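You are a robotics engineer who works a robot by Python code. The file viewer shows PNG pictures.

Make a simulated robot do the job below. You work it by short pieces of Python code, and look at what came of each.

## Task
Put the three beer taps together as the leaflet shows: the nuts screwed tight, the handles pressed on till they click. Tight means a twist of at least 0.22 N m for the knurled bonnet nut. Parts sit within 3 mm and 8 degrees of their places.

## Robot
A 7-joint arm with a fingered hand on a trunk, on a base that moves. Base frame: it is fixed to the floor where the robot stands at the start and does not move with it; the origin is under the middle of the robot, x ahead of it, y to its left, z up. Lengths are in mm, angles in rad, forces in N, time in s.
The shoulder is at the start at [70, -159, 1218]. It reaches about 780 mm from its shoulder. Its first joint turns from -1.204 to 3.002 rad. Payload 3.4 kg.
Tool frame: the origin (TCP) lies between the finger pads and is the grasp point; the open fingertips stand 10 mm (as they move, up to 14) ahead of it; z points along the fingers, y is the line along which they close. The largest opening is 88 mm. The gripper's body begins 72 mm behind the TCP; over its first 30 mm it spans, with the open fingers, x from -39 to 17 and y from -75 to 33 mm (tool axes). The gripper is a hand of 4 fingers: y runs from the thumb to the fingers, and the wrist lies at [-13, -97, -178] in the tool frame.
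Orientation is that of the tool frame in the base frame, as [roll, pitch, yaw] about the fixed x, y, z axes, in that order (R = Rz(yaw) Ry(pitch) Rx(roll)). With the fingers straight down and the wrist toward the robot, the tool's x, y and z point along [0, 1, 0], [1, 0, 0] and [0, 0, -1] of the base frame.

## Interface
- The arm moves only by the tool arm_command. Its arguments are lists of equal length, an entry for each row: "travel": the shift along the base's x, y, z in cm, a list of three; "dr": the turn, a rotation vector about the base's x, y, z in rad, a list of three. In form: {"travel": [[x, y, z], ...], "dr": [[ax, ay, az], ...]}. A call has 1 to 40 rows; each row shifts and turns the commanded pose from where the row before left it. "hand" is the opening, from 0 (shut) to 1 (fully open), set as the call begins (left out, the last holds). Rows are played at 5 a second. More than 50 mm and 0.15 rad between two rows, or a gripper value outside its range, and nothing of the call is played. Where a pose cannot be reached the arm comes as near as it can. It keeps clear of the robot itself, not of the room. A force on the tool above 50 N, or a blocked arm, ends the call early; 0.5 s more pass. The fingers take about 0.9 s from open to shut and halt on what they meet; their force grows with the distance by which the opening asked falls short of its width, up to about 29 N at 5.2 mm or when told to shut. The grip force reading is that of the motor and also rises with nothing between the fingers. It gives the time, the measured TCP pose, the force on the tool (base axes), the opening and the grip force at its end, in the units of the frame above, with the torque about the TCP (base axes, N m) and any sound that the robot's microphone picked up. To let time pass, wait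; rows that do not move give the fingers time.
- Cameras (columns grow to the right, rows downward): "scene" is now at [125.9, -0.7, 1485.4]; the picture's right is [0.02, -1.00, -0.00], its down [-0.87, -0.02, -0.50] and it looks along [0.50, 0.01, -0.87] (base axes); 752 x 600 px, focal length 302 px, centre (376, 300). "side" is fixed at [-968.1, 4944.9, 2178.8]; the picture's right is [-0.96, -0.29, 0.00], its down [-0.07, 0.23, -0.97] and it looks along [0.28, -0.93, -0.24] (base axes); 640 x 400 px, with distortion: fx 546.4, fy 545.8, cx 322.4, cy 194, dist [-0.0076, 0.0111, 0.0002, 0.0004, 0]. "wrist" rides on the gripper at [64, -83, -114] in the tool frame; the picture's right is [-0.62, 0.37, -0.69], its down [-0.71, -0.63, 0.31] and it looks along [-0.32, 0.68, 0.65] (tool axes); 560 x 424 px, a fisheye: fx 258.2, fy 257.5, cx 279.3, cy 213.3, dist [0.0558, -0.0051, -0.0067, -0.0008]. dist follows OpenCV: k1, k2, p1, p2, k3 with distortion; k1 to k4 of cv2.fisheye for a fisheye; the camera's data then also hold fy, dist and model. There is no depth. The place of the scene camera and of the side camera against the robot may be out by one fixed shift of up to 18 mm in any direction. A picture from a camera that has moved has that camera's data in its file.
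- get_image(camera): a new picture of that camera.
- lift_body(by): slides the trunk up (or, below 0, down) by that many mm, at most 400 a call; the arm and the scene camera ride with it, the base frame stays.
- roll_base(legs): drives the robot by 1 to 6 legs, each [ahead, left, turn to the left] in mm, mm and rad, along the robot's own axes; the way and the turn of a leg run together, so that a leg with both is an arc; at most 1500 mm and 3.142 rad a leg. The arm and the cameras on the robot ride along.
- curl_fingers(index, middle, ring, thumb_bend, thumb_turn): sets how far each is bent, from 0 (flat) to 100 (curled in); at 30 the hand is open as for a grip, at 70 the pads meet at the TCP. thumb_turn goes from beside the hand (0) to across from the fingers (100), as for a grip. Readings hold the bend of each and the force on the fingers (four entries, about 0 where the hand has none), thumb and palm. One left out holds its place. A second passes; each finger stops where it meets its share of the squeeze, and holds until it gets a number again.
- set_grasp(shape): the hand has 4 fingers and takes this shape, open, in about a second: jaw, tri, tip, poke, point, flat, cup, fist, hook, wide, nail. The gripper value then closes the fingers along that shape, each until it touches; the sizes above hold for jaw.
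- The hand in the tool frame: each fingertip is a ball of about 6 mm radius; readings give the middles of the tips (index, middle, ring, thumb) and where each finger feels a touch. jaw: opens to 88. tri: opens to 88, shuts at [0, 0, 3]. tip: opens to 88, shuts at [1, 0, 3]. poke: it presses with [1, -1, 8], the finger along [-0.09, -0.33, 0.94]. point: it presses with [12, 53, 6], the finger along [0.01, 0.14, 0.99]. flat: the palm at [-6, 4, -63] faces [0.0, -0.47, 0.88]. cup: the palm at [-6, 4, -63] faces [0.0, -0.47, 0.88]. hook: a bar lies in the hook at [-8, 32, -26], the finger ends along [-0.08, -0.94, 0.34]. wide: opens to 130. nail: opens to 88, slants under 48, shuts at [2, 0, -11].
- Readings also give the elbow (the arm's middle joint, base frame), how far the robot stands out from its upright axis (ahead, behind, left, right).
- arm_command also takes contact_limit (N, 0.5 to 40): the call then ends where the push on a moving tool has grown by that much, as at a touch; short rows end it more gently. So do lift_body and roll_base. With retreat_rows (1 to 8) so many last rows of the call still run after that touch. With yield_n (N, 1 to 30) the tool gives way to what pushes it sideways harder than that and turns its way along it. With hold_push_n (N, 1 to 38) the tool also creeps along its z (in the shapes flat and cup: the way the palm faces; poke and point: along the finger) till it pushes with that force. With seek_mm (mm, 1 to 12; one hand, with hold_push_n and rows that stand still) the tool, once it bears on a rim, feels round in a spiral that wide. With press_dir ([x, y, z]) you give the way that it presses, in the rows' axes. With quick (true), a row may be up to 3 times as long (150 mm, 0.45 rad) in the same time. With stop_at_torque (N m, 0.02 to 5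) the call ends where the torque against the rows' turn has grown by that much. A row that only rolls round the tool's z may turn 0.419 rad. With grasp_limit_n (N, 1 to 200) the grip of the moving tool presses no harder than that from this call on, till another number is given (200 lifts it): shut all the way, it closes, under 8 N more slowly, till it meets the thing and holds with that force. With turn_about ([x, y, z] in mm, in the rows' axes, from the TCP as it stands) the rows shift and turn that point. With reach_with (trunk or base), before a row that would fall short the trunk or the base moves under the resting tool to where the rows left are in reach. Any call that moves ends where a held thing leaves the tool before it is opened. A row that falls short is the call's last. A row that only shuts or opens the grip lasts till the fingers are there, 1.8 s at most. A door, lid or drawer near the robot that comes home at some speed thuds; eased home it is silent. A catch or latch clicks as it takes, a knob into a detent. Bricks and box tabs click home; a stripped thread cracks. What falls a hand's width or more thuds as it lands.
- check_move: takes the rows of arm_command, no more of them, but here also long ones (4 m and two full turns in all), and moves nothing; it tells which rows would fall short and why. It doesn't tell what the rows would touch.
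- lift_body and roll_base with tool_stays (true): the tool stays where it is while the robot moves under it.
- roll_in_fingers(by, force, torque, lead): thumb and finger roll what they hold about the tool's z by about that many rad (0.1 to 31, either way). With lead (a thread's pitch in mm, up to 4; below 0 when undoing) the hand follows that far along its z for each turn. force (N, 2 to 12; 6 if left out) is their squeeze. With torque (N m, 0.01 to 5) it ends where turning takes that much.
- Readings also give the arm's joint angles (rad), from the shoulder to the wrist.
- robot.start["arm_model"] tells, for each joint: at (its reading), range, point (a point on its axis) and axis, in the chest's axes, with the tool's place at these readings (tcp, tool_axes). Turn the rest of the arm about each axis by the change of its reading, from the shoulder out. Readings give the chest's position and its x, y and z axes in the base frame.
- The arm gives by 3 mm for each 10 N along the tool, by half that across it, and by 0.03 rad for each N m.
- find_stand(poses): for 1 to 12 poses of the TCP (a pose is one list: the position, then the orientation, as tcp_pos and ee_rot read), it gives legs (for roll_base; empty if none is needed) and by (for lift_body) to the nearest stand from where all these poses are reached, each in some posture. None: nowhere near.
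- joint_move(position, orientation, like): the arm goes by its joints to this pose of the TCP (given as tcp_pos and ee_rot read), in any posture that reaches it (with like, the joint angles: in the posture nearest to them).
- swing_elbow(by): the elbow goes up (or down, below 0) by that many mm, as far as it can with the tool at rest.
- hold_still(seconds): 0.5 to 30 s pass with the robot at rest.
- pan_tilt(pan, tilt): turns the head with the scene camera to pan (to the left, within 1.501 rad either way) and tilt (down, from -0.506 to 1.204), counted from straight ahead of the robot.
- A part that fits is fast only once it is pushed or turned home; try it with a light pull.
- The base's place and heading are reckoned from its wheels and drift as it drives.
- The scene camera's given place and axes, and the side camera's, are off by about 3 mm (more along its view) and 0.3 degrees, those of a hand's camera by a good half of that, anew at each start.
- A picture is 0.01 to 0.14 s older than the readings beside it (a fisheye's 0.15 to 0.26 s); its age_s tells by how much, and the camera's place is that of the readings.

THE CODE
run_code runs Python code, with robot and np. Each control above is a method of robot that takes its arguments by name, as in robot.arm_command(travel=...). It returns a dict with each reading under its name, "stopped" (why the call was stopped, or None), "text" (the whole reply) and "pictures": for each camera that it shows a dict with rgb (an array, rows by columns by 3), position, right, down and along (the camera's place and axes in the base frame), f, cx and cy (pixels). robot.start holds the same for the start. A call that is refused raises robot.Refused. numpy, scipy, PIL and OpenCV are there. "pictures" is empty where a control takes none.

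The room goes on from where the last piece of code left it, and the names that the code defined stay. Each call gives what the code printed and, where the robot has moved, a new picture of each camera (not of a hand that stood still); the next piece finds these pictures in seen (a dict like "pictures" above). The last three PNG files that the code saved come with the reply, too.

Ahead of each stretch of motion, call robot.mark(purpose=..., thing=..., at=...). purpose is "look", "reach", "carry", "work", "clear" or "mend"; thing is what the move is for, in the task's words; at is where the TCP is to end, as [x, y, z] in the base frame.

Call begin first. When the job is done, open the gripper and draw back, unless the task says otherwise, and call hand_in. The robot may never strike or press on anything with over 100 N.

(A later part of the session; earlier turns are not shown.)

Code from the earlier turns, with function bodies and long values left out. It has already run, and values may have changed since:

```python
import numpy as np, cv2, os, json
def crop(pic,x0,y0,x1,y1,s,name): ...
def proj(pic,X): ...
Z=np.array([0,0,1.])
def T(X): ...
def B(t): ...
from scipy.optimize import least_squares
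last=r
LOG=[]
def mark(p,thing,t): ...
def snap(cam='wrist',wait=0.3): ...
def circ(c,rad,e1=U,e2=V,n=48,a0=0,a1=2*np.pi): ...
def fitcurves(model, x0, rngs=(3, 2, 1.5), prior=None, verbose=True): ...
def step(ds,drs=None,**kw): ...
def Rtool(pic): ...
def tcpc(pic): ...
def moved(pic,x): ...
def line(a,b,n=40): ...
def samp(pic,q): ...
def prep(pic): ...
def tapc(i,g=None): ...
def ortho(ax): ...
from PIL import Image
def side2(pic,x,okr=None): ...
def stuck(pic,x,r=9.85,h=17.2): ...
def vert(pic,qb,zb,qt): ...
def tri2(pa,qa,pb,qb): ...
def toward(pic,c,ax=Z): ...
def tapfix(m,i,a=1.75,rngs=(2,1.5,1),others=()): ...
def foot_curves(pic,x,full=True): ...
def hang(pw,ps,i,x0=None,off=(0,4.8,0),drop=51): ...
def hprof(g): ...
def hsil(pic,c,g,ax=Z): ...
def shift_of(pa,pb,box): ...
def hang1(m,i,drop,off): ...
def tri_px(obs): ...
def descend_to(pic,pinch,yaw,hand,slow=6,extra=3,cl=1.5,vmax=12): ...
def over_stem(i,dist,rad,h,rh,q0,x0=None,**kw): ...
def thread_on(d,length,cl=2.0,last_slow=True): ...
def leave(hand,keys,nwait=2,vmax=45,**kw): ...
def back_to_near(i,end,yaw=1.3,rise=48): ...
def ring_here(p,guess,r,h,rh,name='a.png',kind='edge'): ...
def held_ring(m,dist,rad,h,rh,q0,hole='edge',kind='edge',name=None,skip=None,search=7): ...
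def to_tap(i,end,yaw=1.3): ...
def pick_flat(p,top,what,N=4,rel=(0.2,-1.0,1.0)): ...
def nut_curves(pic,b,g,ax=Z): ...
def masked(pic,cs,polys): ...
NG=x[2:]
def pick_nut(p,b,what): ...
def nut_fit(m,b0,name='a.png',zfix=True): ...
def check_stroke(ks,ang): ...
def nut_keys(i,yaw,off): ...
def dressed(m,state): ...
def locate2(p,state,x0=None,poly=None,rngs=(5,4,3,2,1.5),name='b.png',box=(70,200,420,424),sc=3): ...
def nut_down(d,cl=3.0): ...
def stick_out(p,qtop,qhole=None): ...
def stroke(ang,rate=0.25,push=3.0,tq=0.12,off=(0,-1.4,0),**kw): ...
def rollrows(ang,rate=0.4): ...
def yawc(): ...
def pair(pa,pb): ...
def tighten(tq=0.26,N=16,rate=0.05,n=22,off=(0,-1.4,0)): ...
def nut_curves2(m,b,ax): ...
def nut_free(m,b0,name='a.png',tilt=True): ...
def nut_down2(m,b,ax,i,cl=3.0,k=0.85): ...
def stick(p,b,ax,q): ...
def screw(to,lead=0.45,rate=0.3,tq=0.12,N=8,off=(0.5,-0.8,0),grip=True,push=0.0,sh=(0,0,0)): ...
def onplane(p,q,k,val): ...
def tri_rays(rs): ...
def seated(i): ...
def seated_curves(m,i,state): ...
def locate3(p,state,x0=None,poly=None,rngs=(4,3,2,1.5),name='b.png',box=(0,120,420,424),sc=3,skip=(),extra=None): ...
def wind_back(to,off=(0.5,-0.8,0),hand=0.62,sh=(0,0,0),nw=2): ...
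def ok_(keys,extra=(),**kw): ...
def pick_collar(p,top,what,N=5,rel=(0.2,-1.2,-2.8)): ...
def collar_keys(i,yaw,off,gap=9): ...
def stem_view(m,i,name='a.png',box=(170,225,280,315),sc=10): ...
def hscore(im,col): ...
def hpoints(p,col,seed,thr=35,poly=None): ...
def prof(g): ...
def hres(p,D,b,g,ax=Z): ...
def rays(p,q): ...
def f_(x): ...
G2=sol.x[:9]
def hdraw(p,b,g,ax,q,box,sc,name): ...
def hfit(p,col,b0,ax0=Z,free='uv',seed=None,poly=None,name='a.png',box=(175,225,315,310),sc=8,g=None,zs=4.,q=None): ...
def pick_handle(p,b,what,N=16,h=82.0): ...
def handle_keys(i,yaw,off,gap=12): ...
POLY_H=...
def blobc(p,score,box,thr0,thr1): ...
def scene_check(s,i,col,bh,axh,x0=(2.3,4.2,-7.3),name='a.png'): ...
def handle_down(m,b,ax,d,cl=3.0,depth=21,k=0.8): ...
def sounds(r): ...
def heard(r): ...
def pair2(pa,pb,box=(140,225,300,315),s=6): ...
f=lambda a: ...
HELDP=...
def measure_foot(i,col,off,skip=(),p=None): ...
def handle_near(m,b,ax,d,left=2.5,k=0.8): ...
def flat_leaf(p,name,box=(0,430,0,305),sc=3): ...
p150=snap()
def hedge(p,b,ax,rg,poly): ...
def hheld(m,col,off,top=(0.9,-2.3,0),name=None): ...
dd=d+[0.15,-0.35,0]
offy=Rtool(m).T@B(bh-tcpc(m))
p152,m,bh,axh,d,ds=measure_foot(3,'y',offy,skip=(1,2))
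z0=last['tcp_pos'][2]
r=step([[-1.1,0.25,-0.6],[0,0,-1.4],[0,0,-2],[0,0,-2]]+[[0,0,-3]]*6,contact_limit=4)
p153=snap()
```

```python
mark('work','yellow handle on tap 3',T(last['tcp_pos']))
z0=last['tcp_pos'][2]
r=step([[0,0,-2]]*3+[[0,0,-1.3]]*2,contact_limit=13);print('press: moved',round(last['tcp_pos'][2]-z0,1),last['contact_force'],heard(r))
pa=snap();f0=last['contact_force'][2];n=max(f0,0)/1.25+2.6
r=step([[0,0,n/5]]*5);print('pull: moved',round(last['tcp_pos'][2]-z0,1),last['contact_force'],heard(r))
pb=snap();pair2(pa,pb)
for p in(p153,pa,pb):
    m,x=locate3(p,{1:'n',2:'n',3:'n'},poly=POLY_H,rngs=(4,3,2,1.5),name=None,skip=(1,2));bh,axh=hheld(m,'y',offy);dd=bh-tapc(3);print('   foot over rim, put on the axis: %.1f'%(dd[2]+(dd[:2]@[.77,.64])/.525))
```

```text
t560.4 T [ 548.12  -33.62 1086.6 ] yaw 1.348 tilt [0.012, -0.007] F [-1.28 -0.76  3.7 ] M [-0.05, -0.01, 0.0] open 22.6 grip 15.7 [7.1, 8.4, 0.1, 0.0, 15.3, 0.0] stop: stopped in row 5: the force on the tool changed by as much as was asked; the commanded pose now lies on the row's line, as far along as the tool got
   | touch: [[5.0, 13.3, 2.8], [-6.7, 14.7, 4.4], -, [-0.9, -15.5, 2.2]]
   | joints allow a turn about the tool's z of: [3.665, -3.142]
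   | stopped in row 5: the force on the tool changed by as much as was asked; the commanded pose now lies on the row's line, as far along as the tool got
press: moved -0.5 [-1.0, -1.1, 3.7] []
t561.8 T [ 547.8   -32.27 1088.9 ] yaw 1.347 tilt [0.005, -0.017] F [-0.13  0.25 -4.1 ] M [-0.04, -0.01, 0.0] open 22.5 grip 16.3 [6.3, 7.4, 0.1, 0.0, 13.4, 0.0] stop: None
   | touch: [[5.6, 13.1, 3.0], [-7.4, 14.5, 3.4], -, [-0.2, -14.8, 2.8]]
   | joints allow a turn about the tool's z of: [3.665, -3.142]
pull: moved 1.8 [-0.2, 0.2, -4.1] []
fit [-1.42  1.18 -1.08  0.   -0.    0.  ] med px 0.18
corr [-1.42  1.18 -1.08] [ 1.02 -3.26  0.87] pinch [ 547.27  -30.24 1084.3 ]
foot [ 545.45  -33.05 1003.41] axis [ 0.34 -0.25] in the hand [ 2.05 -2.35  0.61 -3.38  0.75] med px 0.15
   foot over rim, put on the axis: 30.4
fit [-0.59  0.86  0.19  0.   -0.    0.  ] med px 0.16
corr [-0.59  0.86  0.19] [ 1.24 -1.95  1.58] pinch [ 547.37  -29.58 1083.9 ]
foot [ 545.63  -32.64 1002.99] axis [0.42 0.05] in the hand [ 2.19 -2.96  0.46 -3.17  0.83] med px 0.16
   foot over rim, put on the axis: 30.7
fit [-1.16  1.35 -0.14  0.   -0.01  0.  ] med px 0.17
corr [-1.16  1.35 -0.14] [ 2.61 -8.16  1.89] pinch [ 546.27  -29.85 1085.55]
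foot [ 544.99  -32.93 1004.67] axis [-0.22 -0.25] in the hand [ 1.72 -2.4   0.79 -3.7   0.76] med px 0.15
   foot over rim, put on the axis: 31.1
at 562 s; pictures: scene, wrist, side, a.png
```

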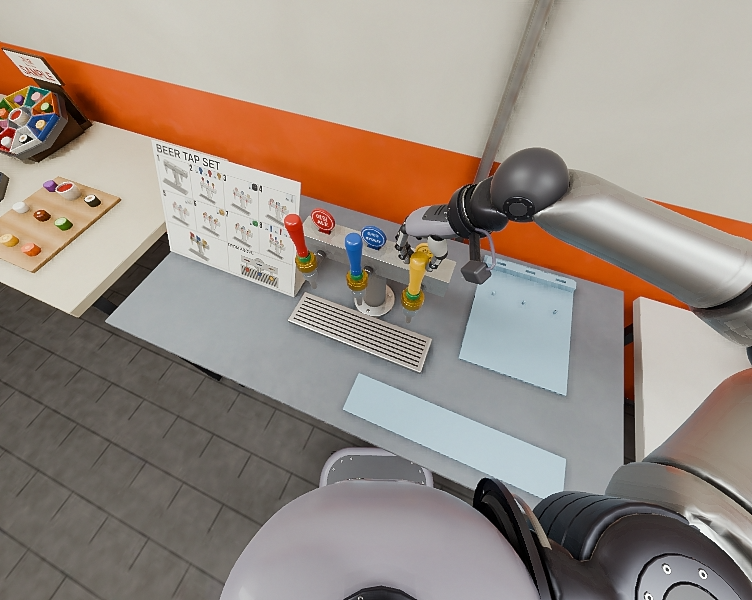

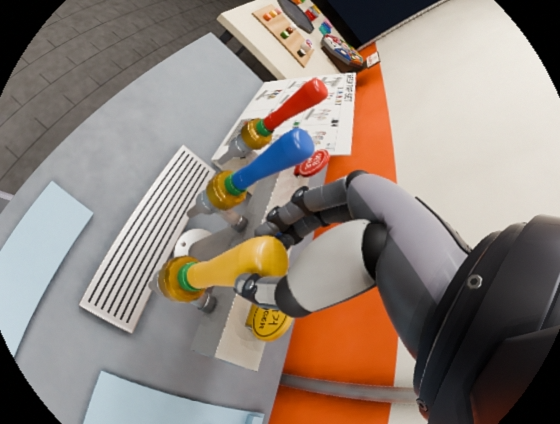

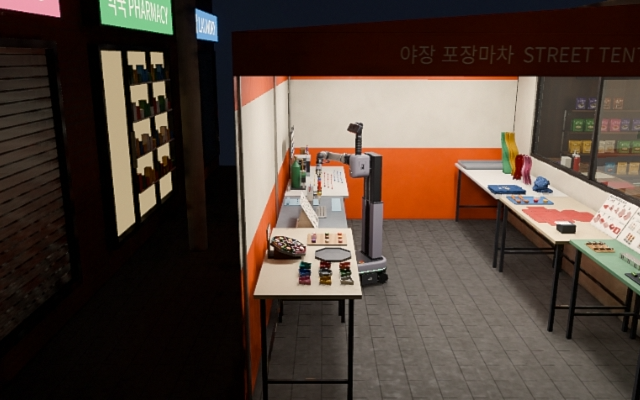

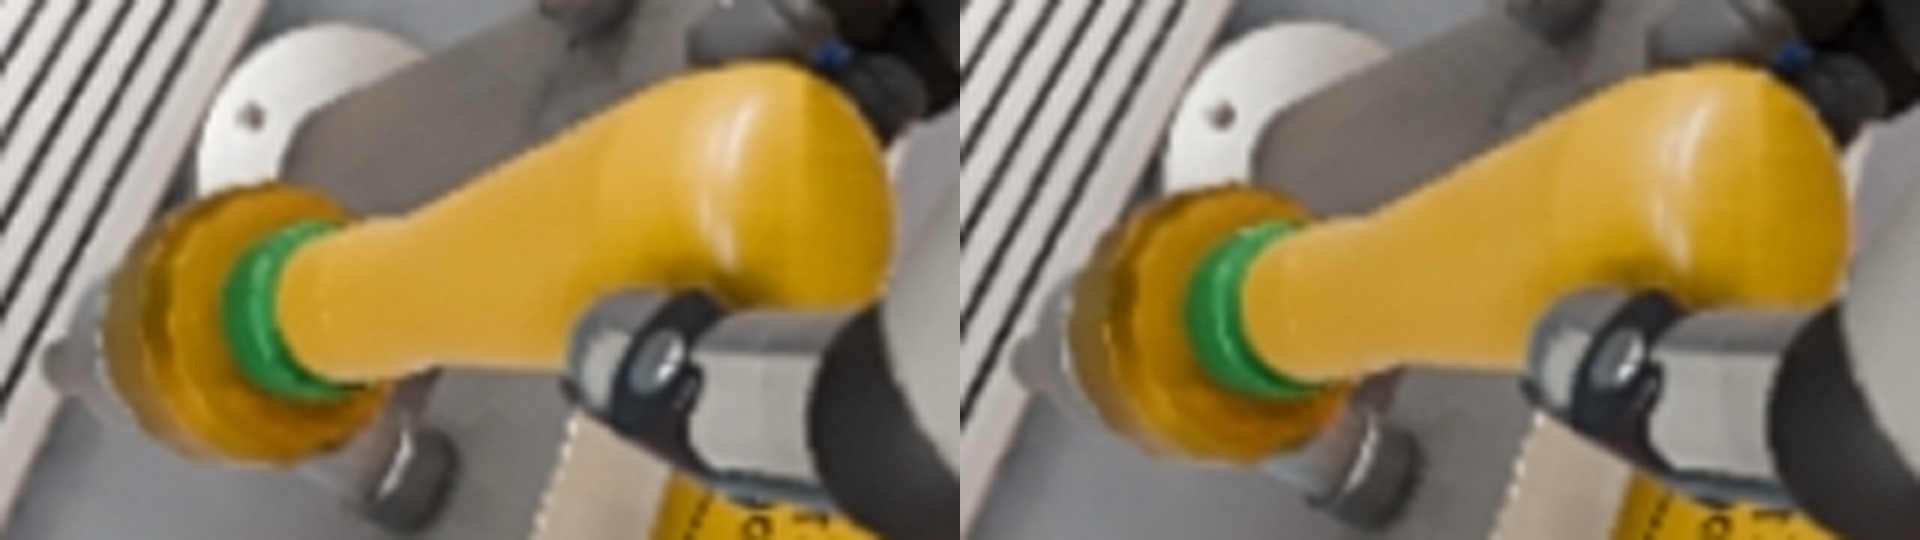

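```python
P0=T(last['tcp_pos']);y0=yawc()
end=np.array([520,-175,1135.])
keys=[(P0+[0,0,22],y0,0),(P0+[-1,-16,42],y0,0),((535,-110,1138),y0,0),(end,y0,0)]
t,PP=ok_(keys,vmax=40);print(t,PP.round(0).tolist());assert t.startswith('every')
mark('clear','finished taps',end)
leave(0.8,keys,vmax=40)
pf=snap(wait=0.9);sf=snap('scene',0)
crop(sf,270,195,470,335,6,'a.png');crop(pf,130,60,370,260,5,'b.png')
```

```text
every row is in reach [[548.0, -32.0, 1089.0], [548.0, -31.0, 1103.0], [547.0, -43.0, 1127.0], [543.0, -74.0, 1139.0], [536.0, -108.0, 1138.0], [528.0, -141.0, 1136.0], [523.0, -164.0, 1135.0], [520.0, -175.0, 1135.0]]
[[548.0, -32.0, 1089.0], [548.0, -31.0, 1103.0], [547.0, -43.0, 1127.0], [543.0, -74.0, 1139.0], [536.0, -108.0, 1138.0], [528.0, -141.0, 1136.0], [523.0, -164.0, 1135.0], [520.0, -175.0, 1135.0]]
t565.2 T [ 519.91 -175.16 1136.6 ] yaw 1.347 tilt [-0.001, 0.002] F [-0.54  0.27  1.  ] M [0.0, -0.02, -0.01] open 71.0 grip 0.0 [0.0, 0.0, 0.0, 0.1, 0.1, 0.1] stop: None
   | joints allow a turn about the tool's z of: [0.524, -2.967]
at 565 s; pictures: scene, wrist, side, a.png, b.png
```

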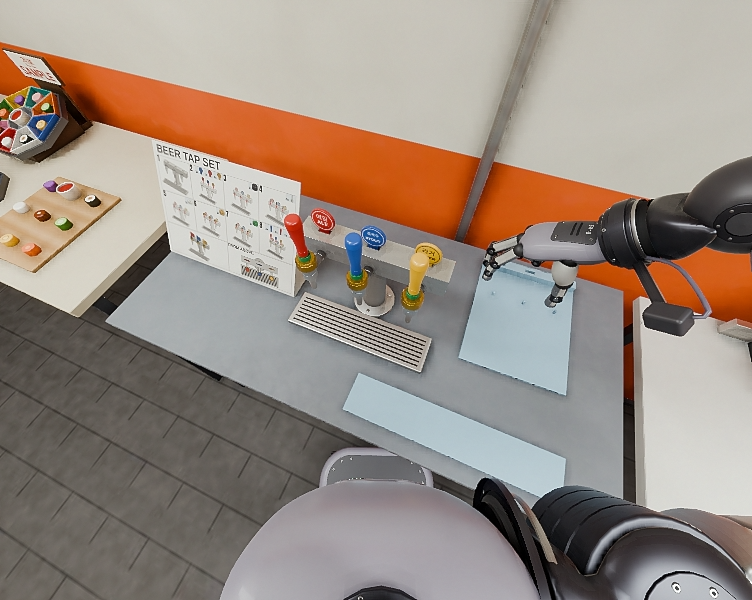

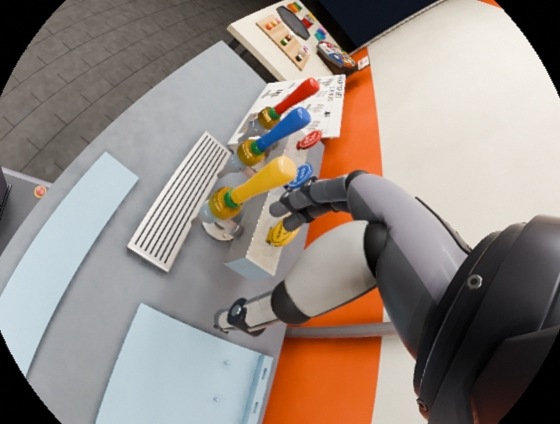

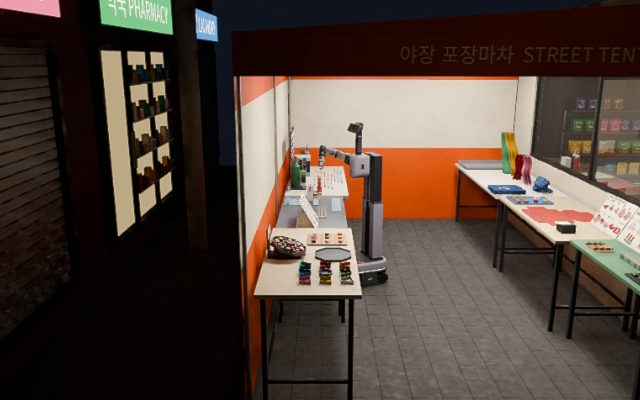

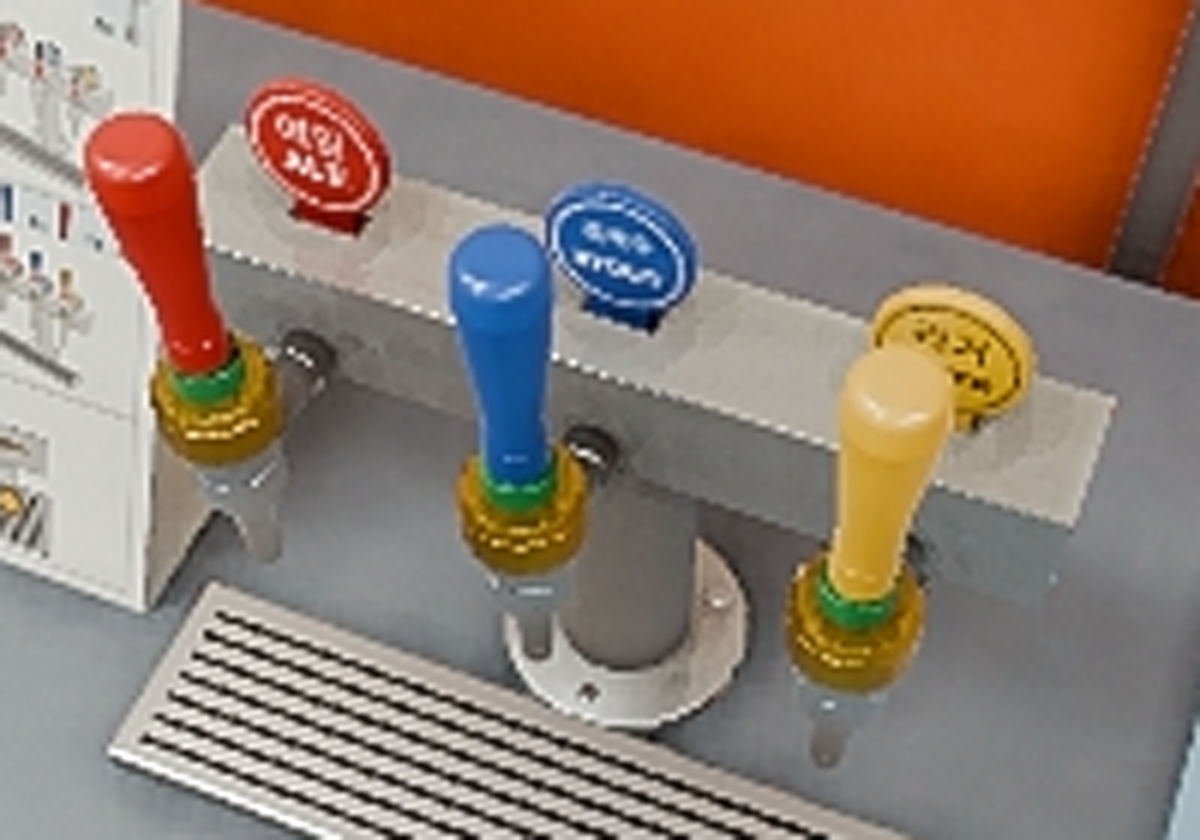

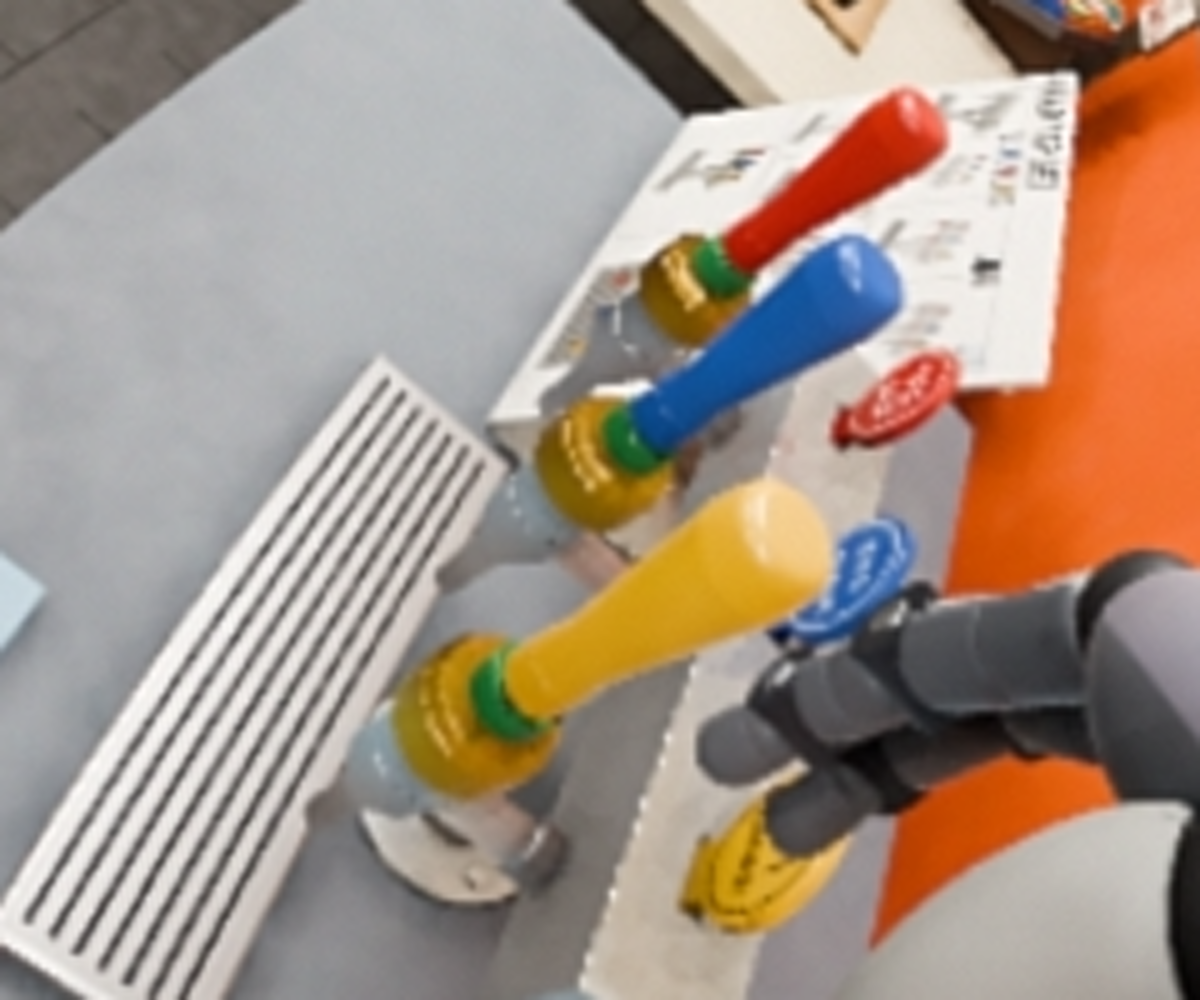

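```python
POLY_F=np.array([[266,212],[275,196],[300,178],[356,166],[420,194],[478,240],[560,205],[560,424],[408,424],[410,350],[376,292],[300,330],[240,340],[210,320],[240,295],[280,278],[305,245],[290,232],[270,220]],np.int32)
mf,xf=locate3(pf,{1:'n',2:'n',3:'n'},poly=POLY_F,rngs=(3,2,1.5),name=None)
NOP=np.array([[0,0],[1,0],[1,1]],np.int32)
def scene_cam(s):
    prep(s);x=np.array([2.3,4.2,-7.3])
    for rg in((3,2),(1.5,1,1)):
        m0=moved(s,x);C=[]
        for j in(1,2,3):
            c=B(seated(j));d,s_=toward(m0,c);D=np.linalg.norm((m0['position']-c)[:2]);a=np.arccos(NG[0]/D);C.append((circ(c,NG[0]-.1,d,s_,14,-1.4,1.4),'edge'))
            for sg in(1,-1):
                e=c+(NG[0]-.1)*(np.cos(a)*d+sg*np.sin(a)*s_);C.append((line(e+2*Z,e+16*Z,5),'edge'))
        x=fitcurves(lambda x:[(moved(s,x),c,k) for c,k in C],x,rngs=rg,prior=lambda y:(y-[2.3,4.2,-7.3])/10,verbose=False)
    return moved(s,x)
def hedge2(p,b,ax,rg,poly):
    H_,W_=p['rgb'].shape[:2];z,r=prof(G2);e1,e2=ortho(ax);S=6;mk=np.zeros((H_*S,W_*S),np.uint8);prev=None
    for zz,rr in zip(z,r):
        c=((proj(p,circ(B(b)+zz*ax,rr,e1,e2,48))+.5)*S-.5).astype(np.float32)
        cv2.fillConvexPoly(mk,cv2.convexHull(c if prev is None else np.r_[c,prev]).round().astype(np.int32),1);prev=c
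    from scipy.ndimage import gaussian_filter1d
    cn=gaussian_filter1d(max(cv2.findContours(mk,cv2.RETR_EXTERNAL,cv2.CHAIN_APPROX_NONE)[0],key=len)[:,0].astype(float),4,axis=0,mode='wrap')
    t=np.roll(cn,-4,0)-np.roll(cn,4,0);t/=np.linalg.norm(t,axis=1)[:,None];q=((cn+.5)/S-.5)[::6];nm=np.stack([t[:,1],-t[:,0]],1)[::6]
    ss=np.arange(-rg-.5,rg+.51,.1);pr=samp(p,q[:,None]+ss[None,:,None]*nm[:,None]);g=np.linalg.norm(pr[:,10:]-pr[:,:-10],axis=2);sm=ss[5:-5]
    w=np.clip(g-0.6*g.max(1)[:,None],0,None);q=q+((w*sm).sum(1)/w.sum(1))[:,None]*nm;return q[g.max(1)>18]
msf=scene_cam(sf);prep(mf)
for i,col in((1,'red'),(2,'blue'),(3,'yellow')):
    x=np.array([0,0,28.,0,0,0,0]);pose=lambda x:(tapc(i)+x[:3],(Z+B(np.r_[x[3:5],0])/80)/np.linalg.norm(Z+B(np.r_[x[3:5],0])/80))
    for rg in(2.5,1.8,1.5):
        b,ax=pose(x);Ds=[rays(p,hedge2(p,b,ax,rg,NOP)) for p in(mf,msf)]
        x=least_squares(lambda x:np.r_[hres(mf,Ds[0],pose(x)[0],G2,pose(x)[1])-x[5],hres(msf,Ds[1],pose(x)[0],G2,pose(x)[1])-x[6],x[:2]/0.3],x,loss='cauchy',f_scale=.4).x
    print(col,'foot off the axis',x[:2].round(1),'foot over rim %.1f'%x[2],'lean deg',np.degrees(x[3:5]/80).round(1))
s0=robot.start['pictures']['side']['rgb'];s1=snap('side',0)['rgb']
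Image.fromarray(np.hstack([cv2.resize(a[120:320,230:400],None,fx=4,fy=4,interpolation=cv2.INTER_CUBIC) for a in(s0,s1)])).save('a.png')
print([(l[2]['time_s'],k,v) for l in LOG for k,v in l[2].items() if k=='heard'])
```

```text
fit [-3.76  4.76 -2.16  0.01 -0.02  0.  ] med px 0.18
corr [-3.76  4.76 -2.16] [  2.15 -19.31   2.6 ] pinch [ 517.85 -168.5  1133.15]
red foot off the axis [-1.7 -1.3] foot over rim 27.2 lean deg [-0.6 -0.2]
blue foot off the axis [-1.8 -1.2] foot over rim 26.9 lean deg [-0.3 -0. ]
yellow foot off the axis [-0.3 -0.8] foot over rim 28.0 lean deg [-0.5  0. ]
[(518.5, 'heard', 'snap'), (539.6, 'heard', 'snap'), (558.3, 'heard', 'snap')]
at 565 s; pictures: a.png
```

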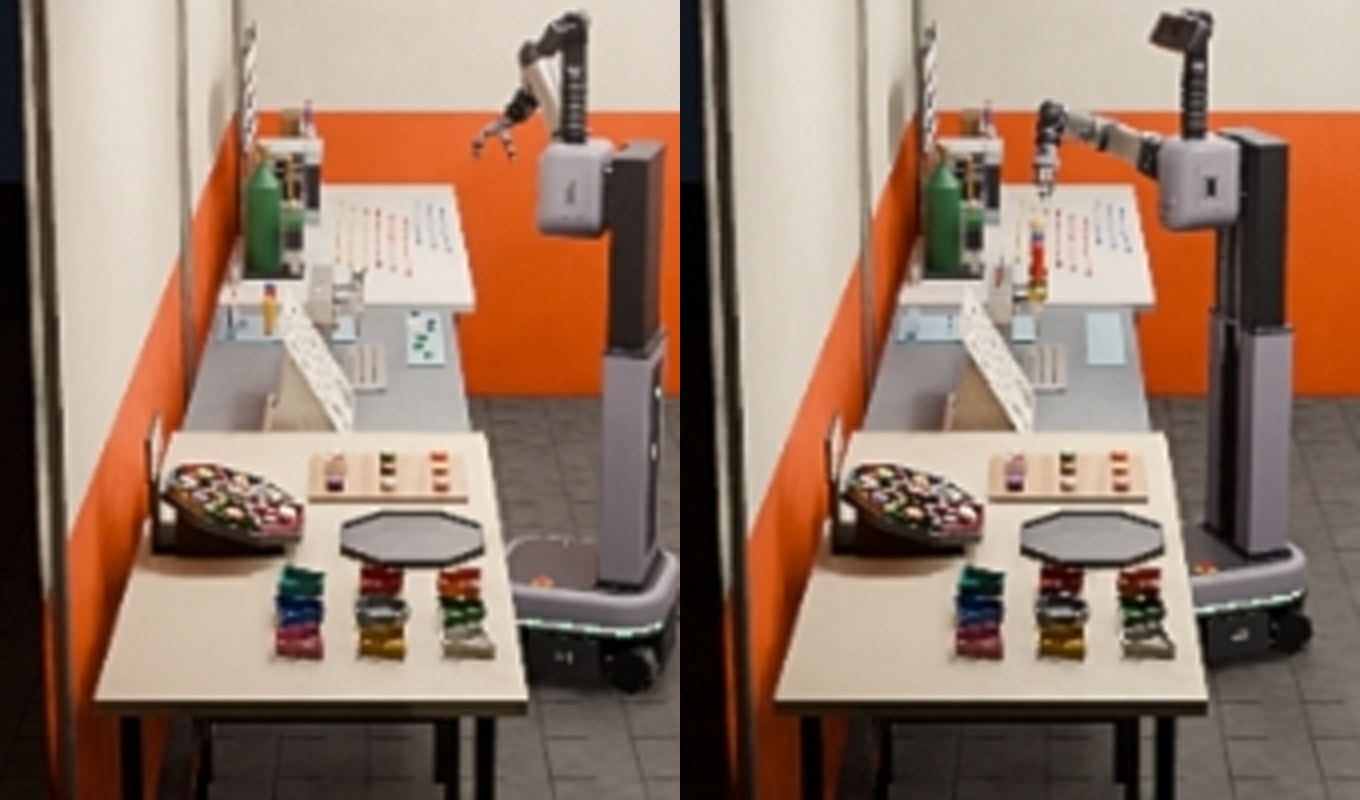

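Request:
hand_in()

```text
Handed in.
```

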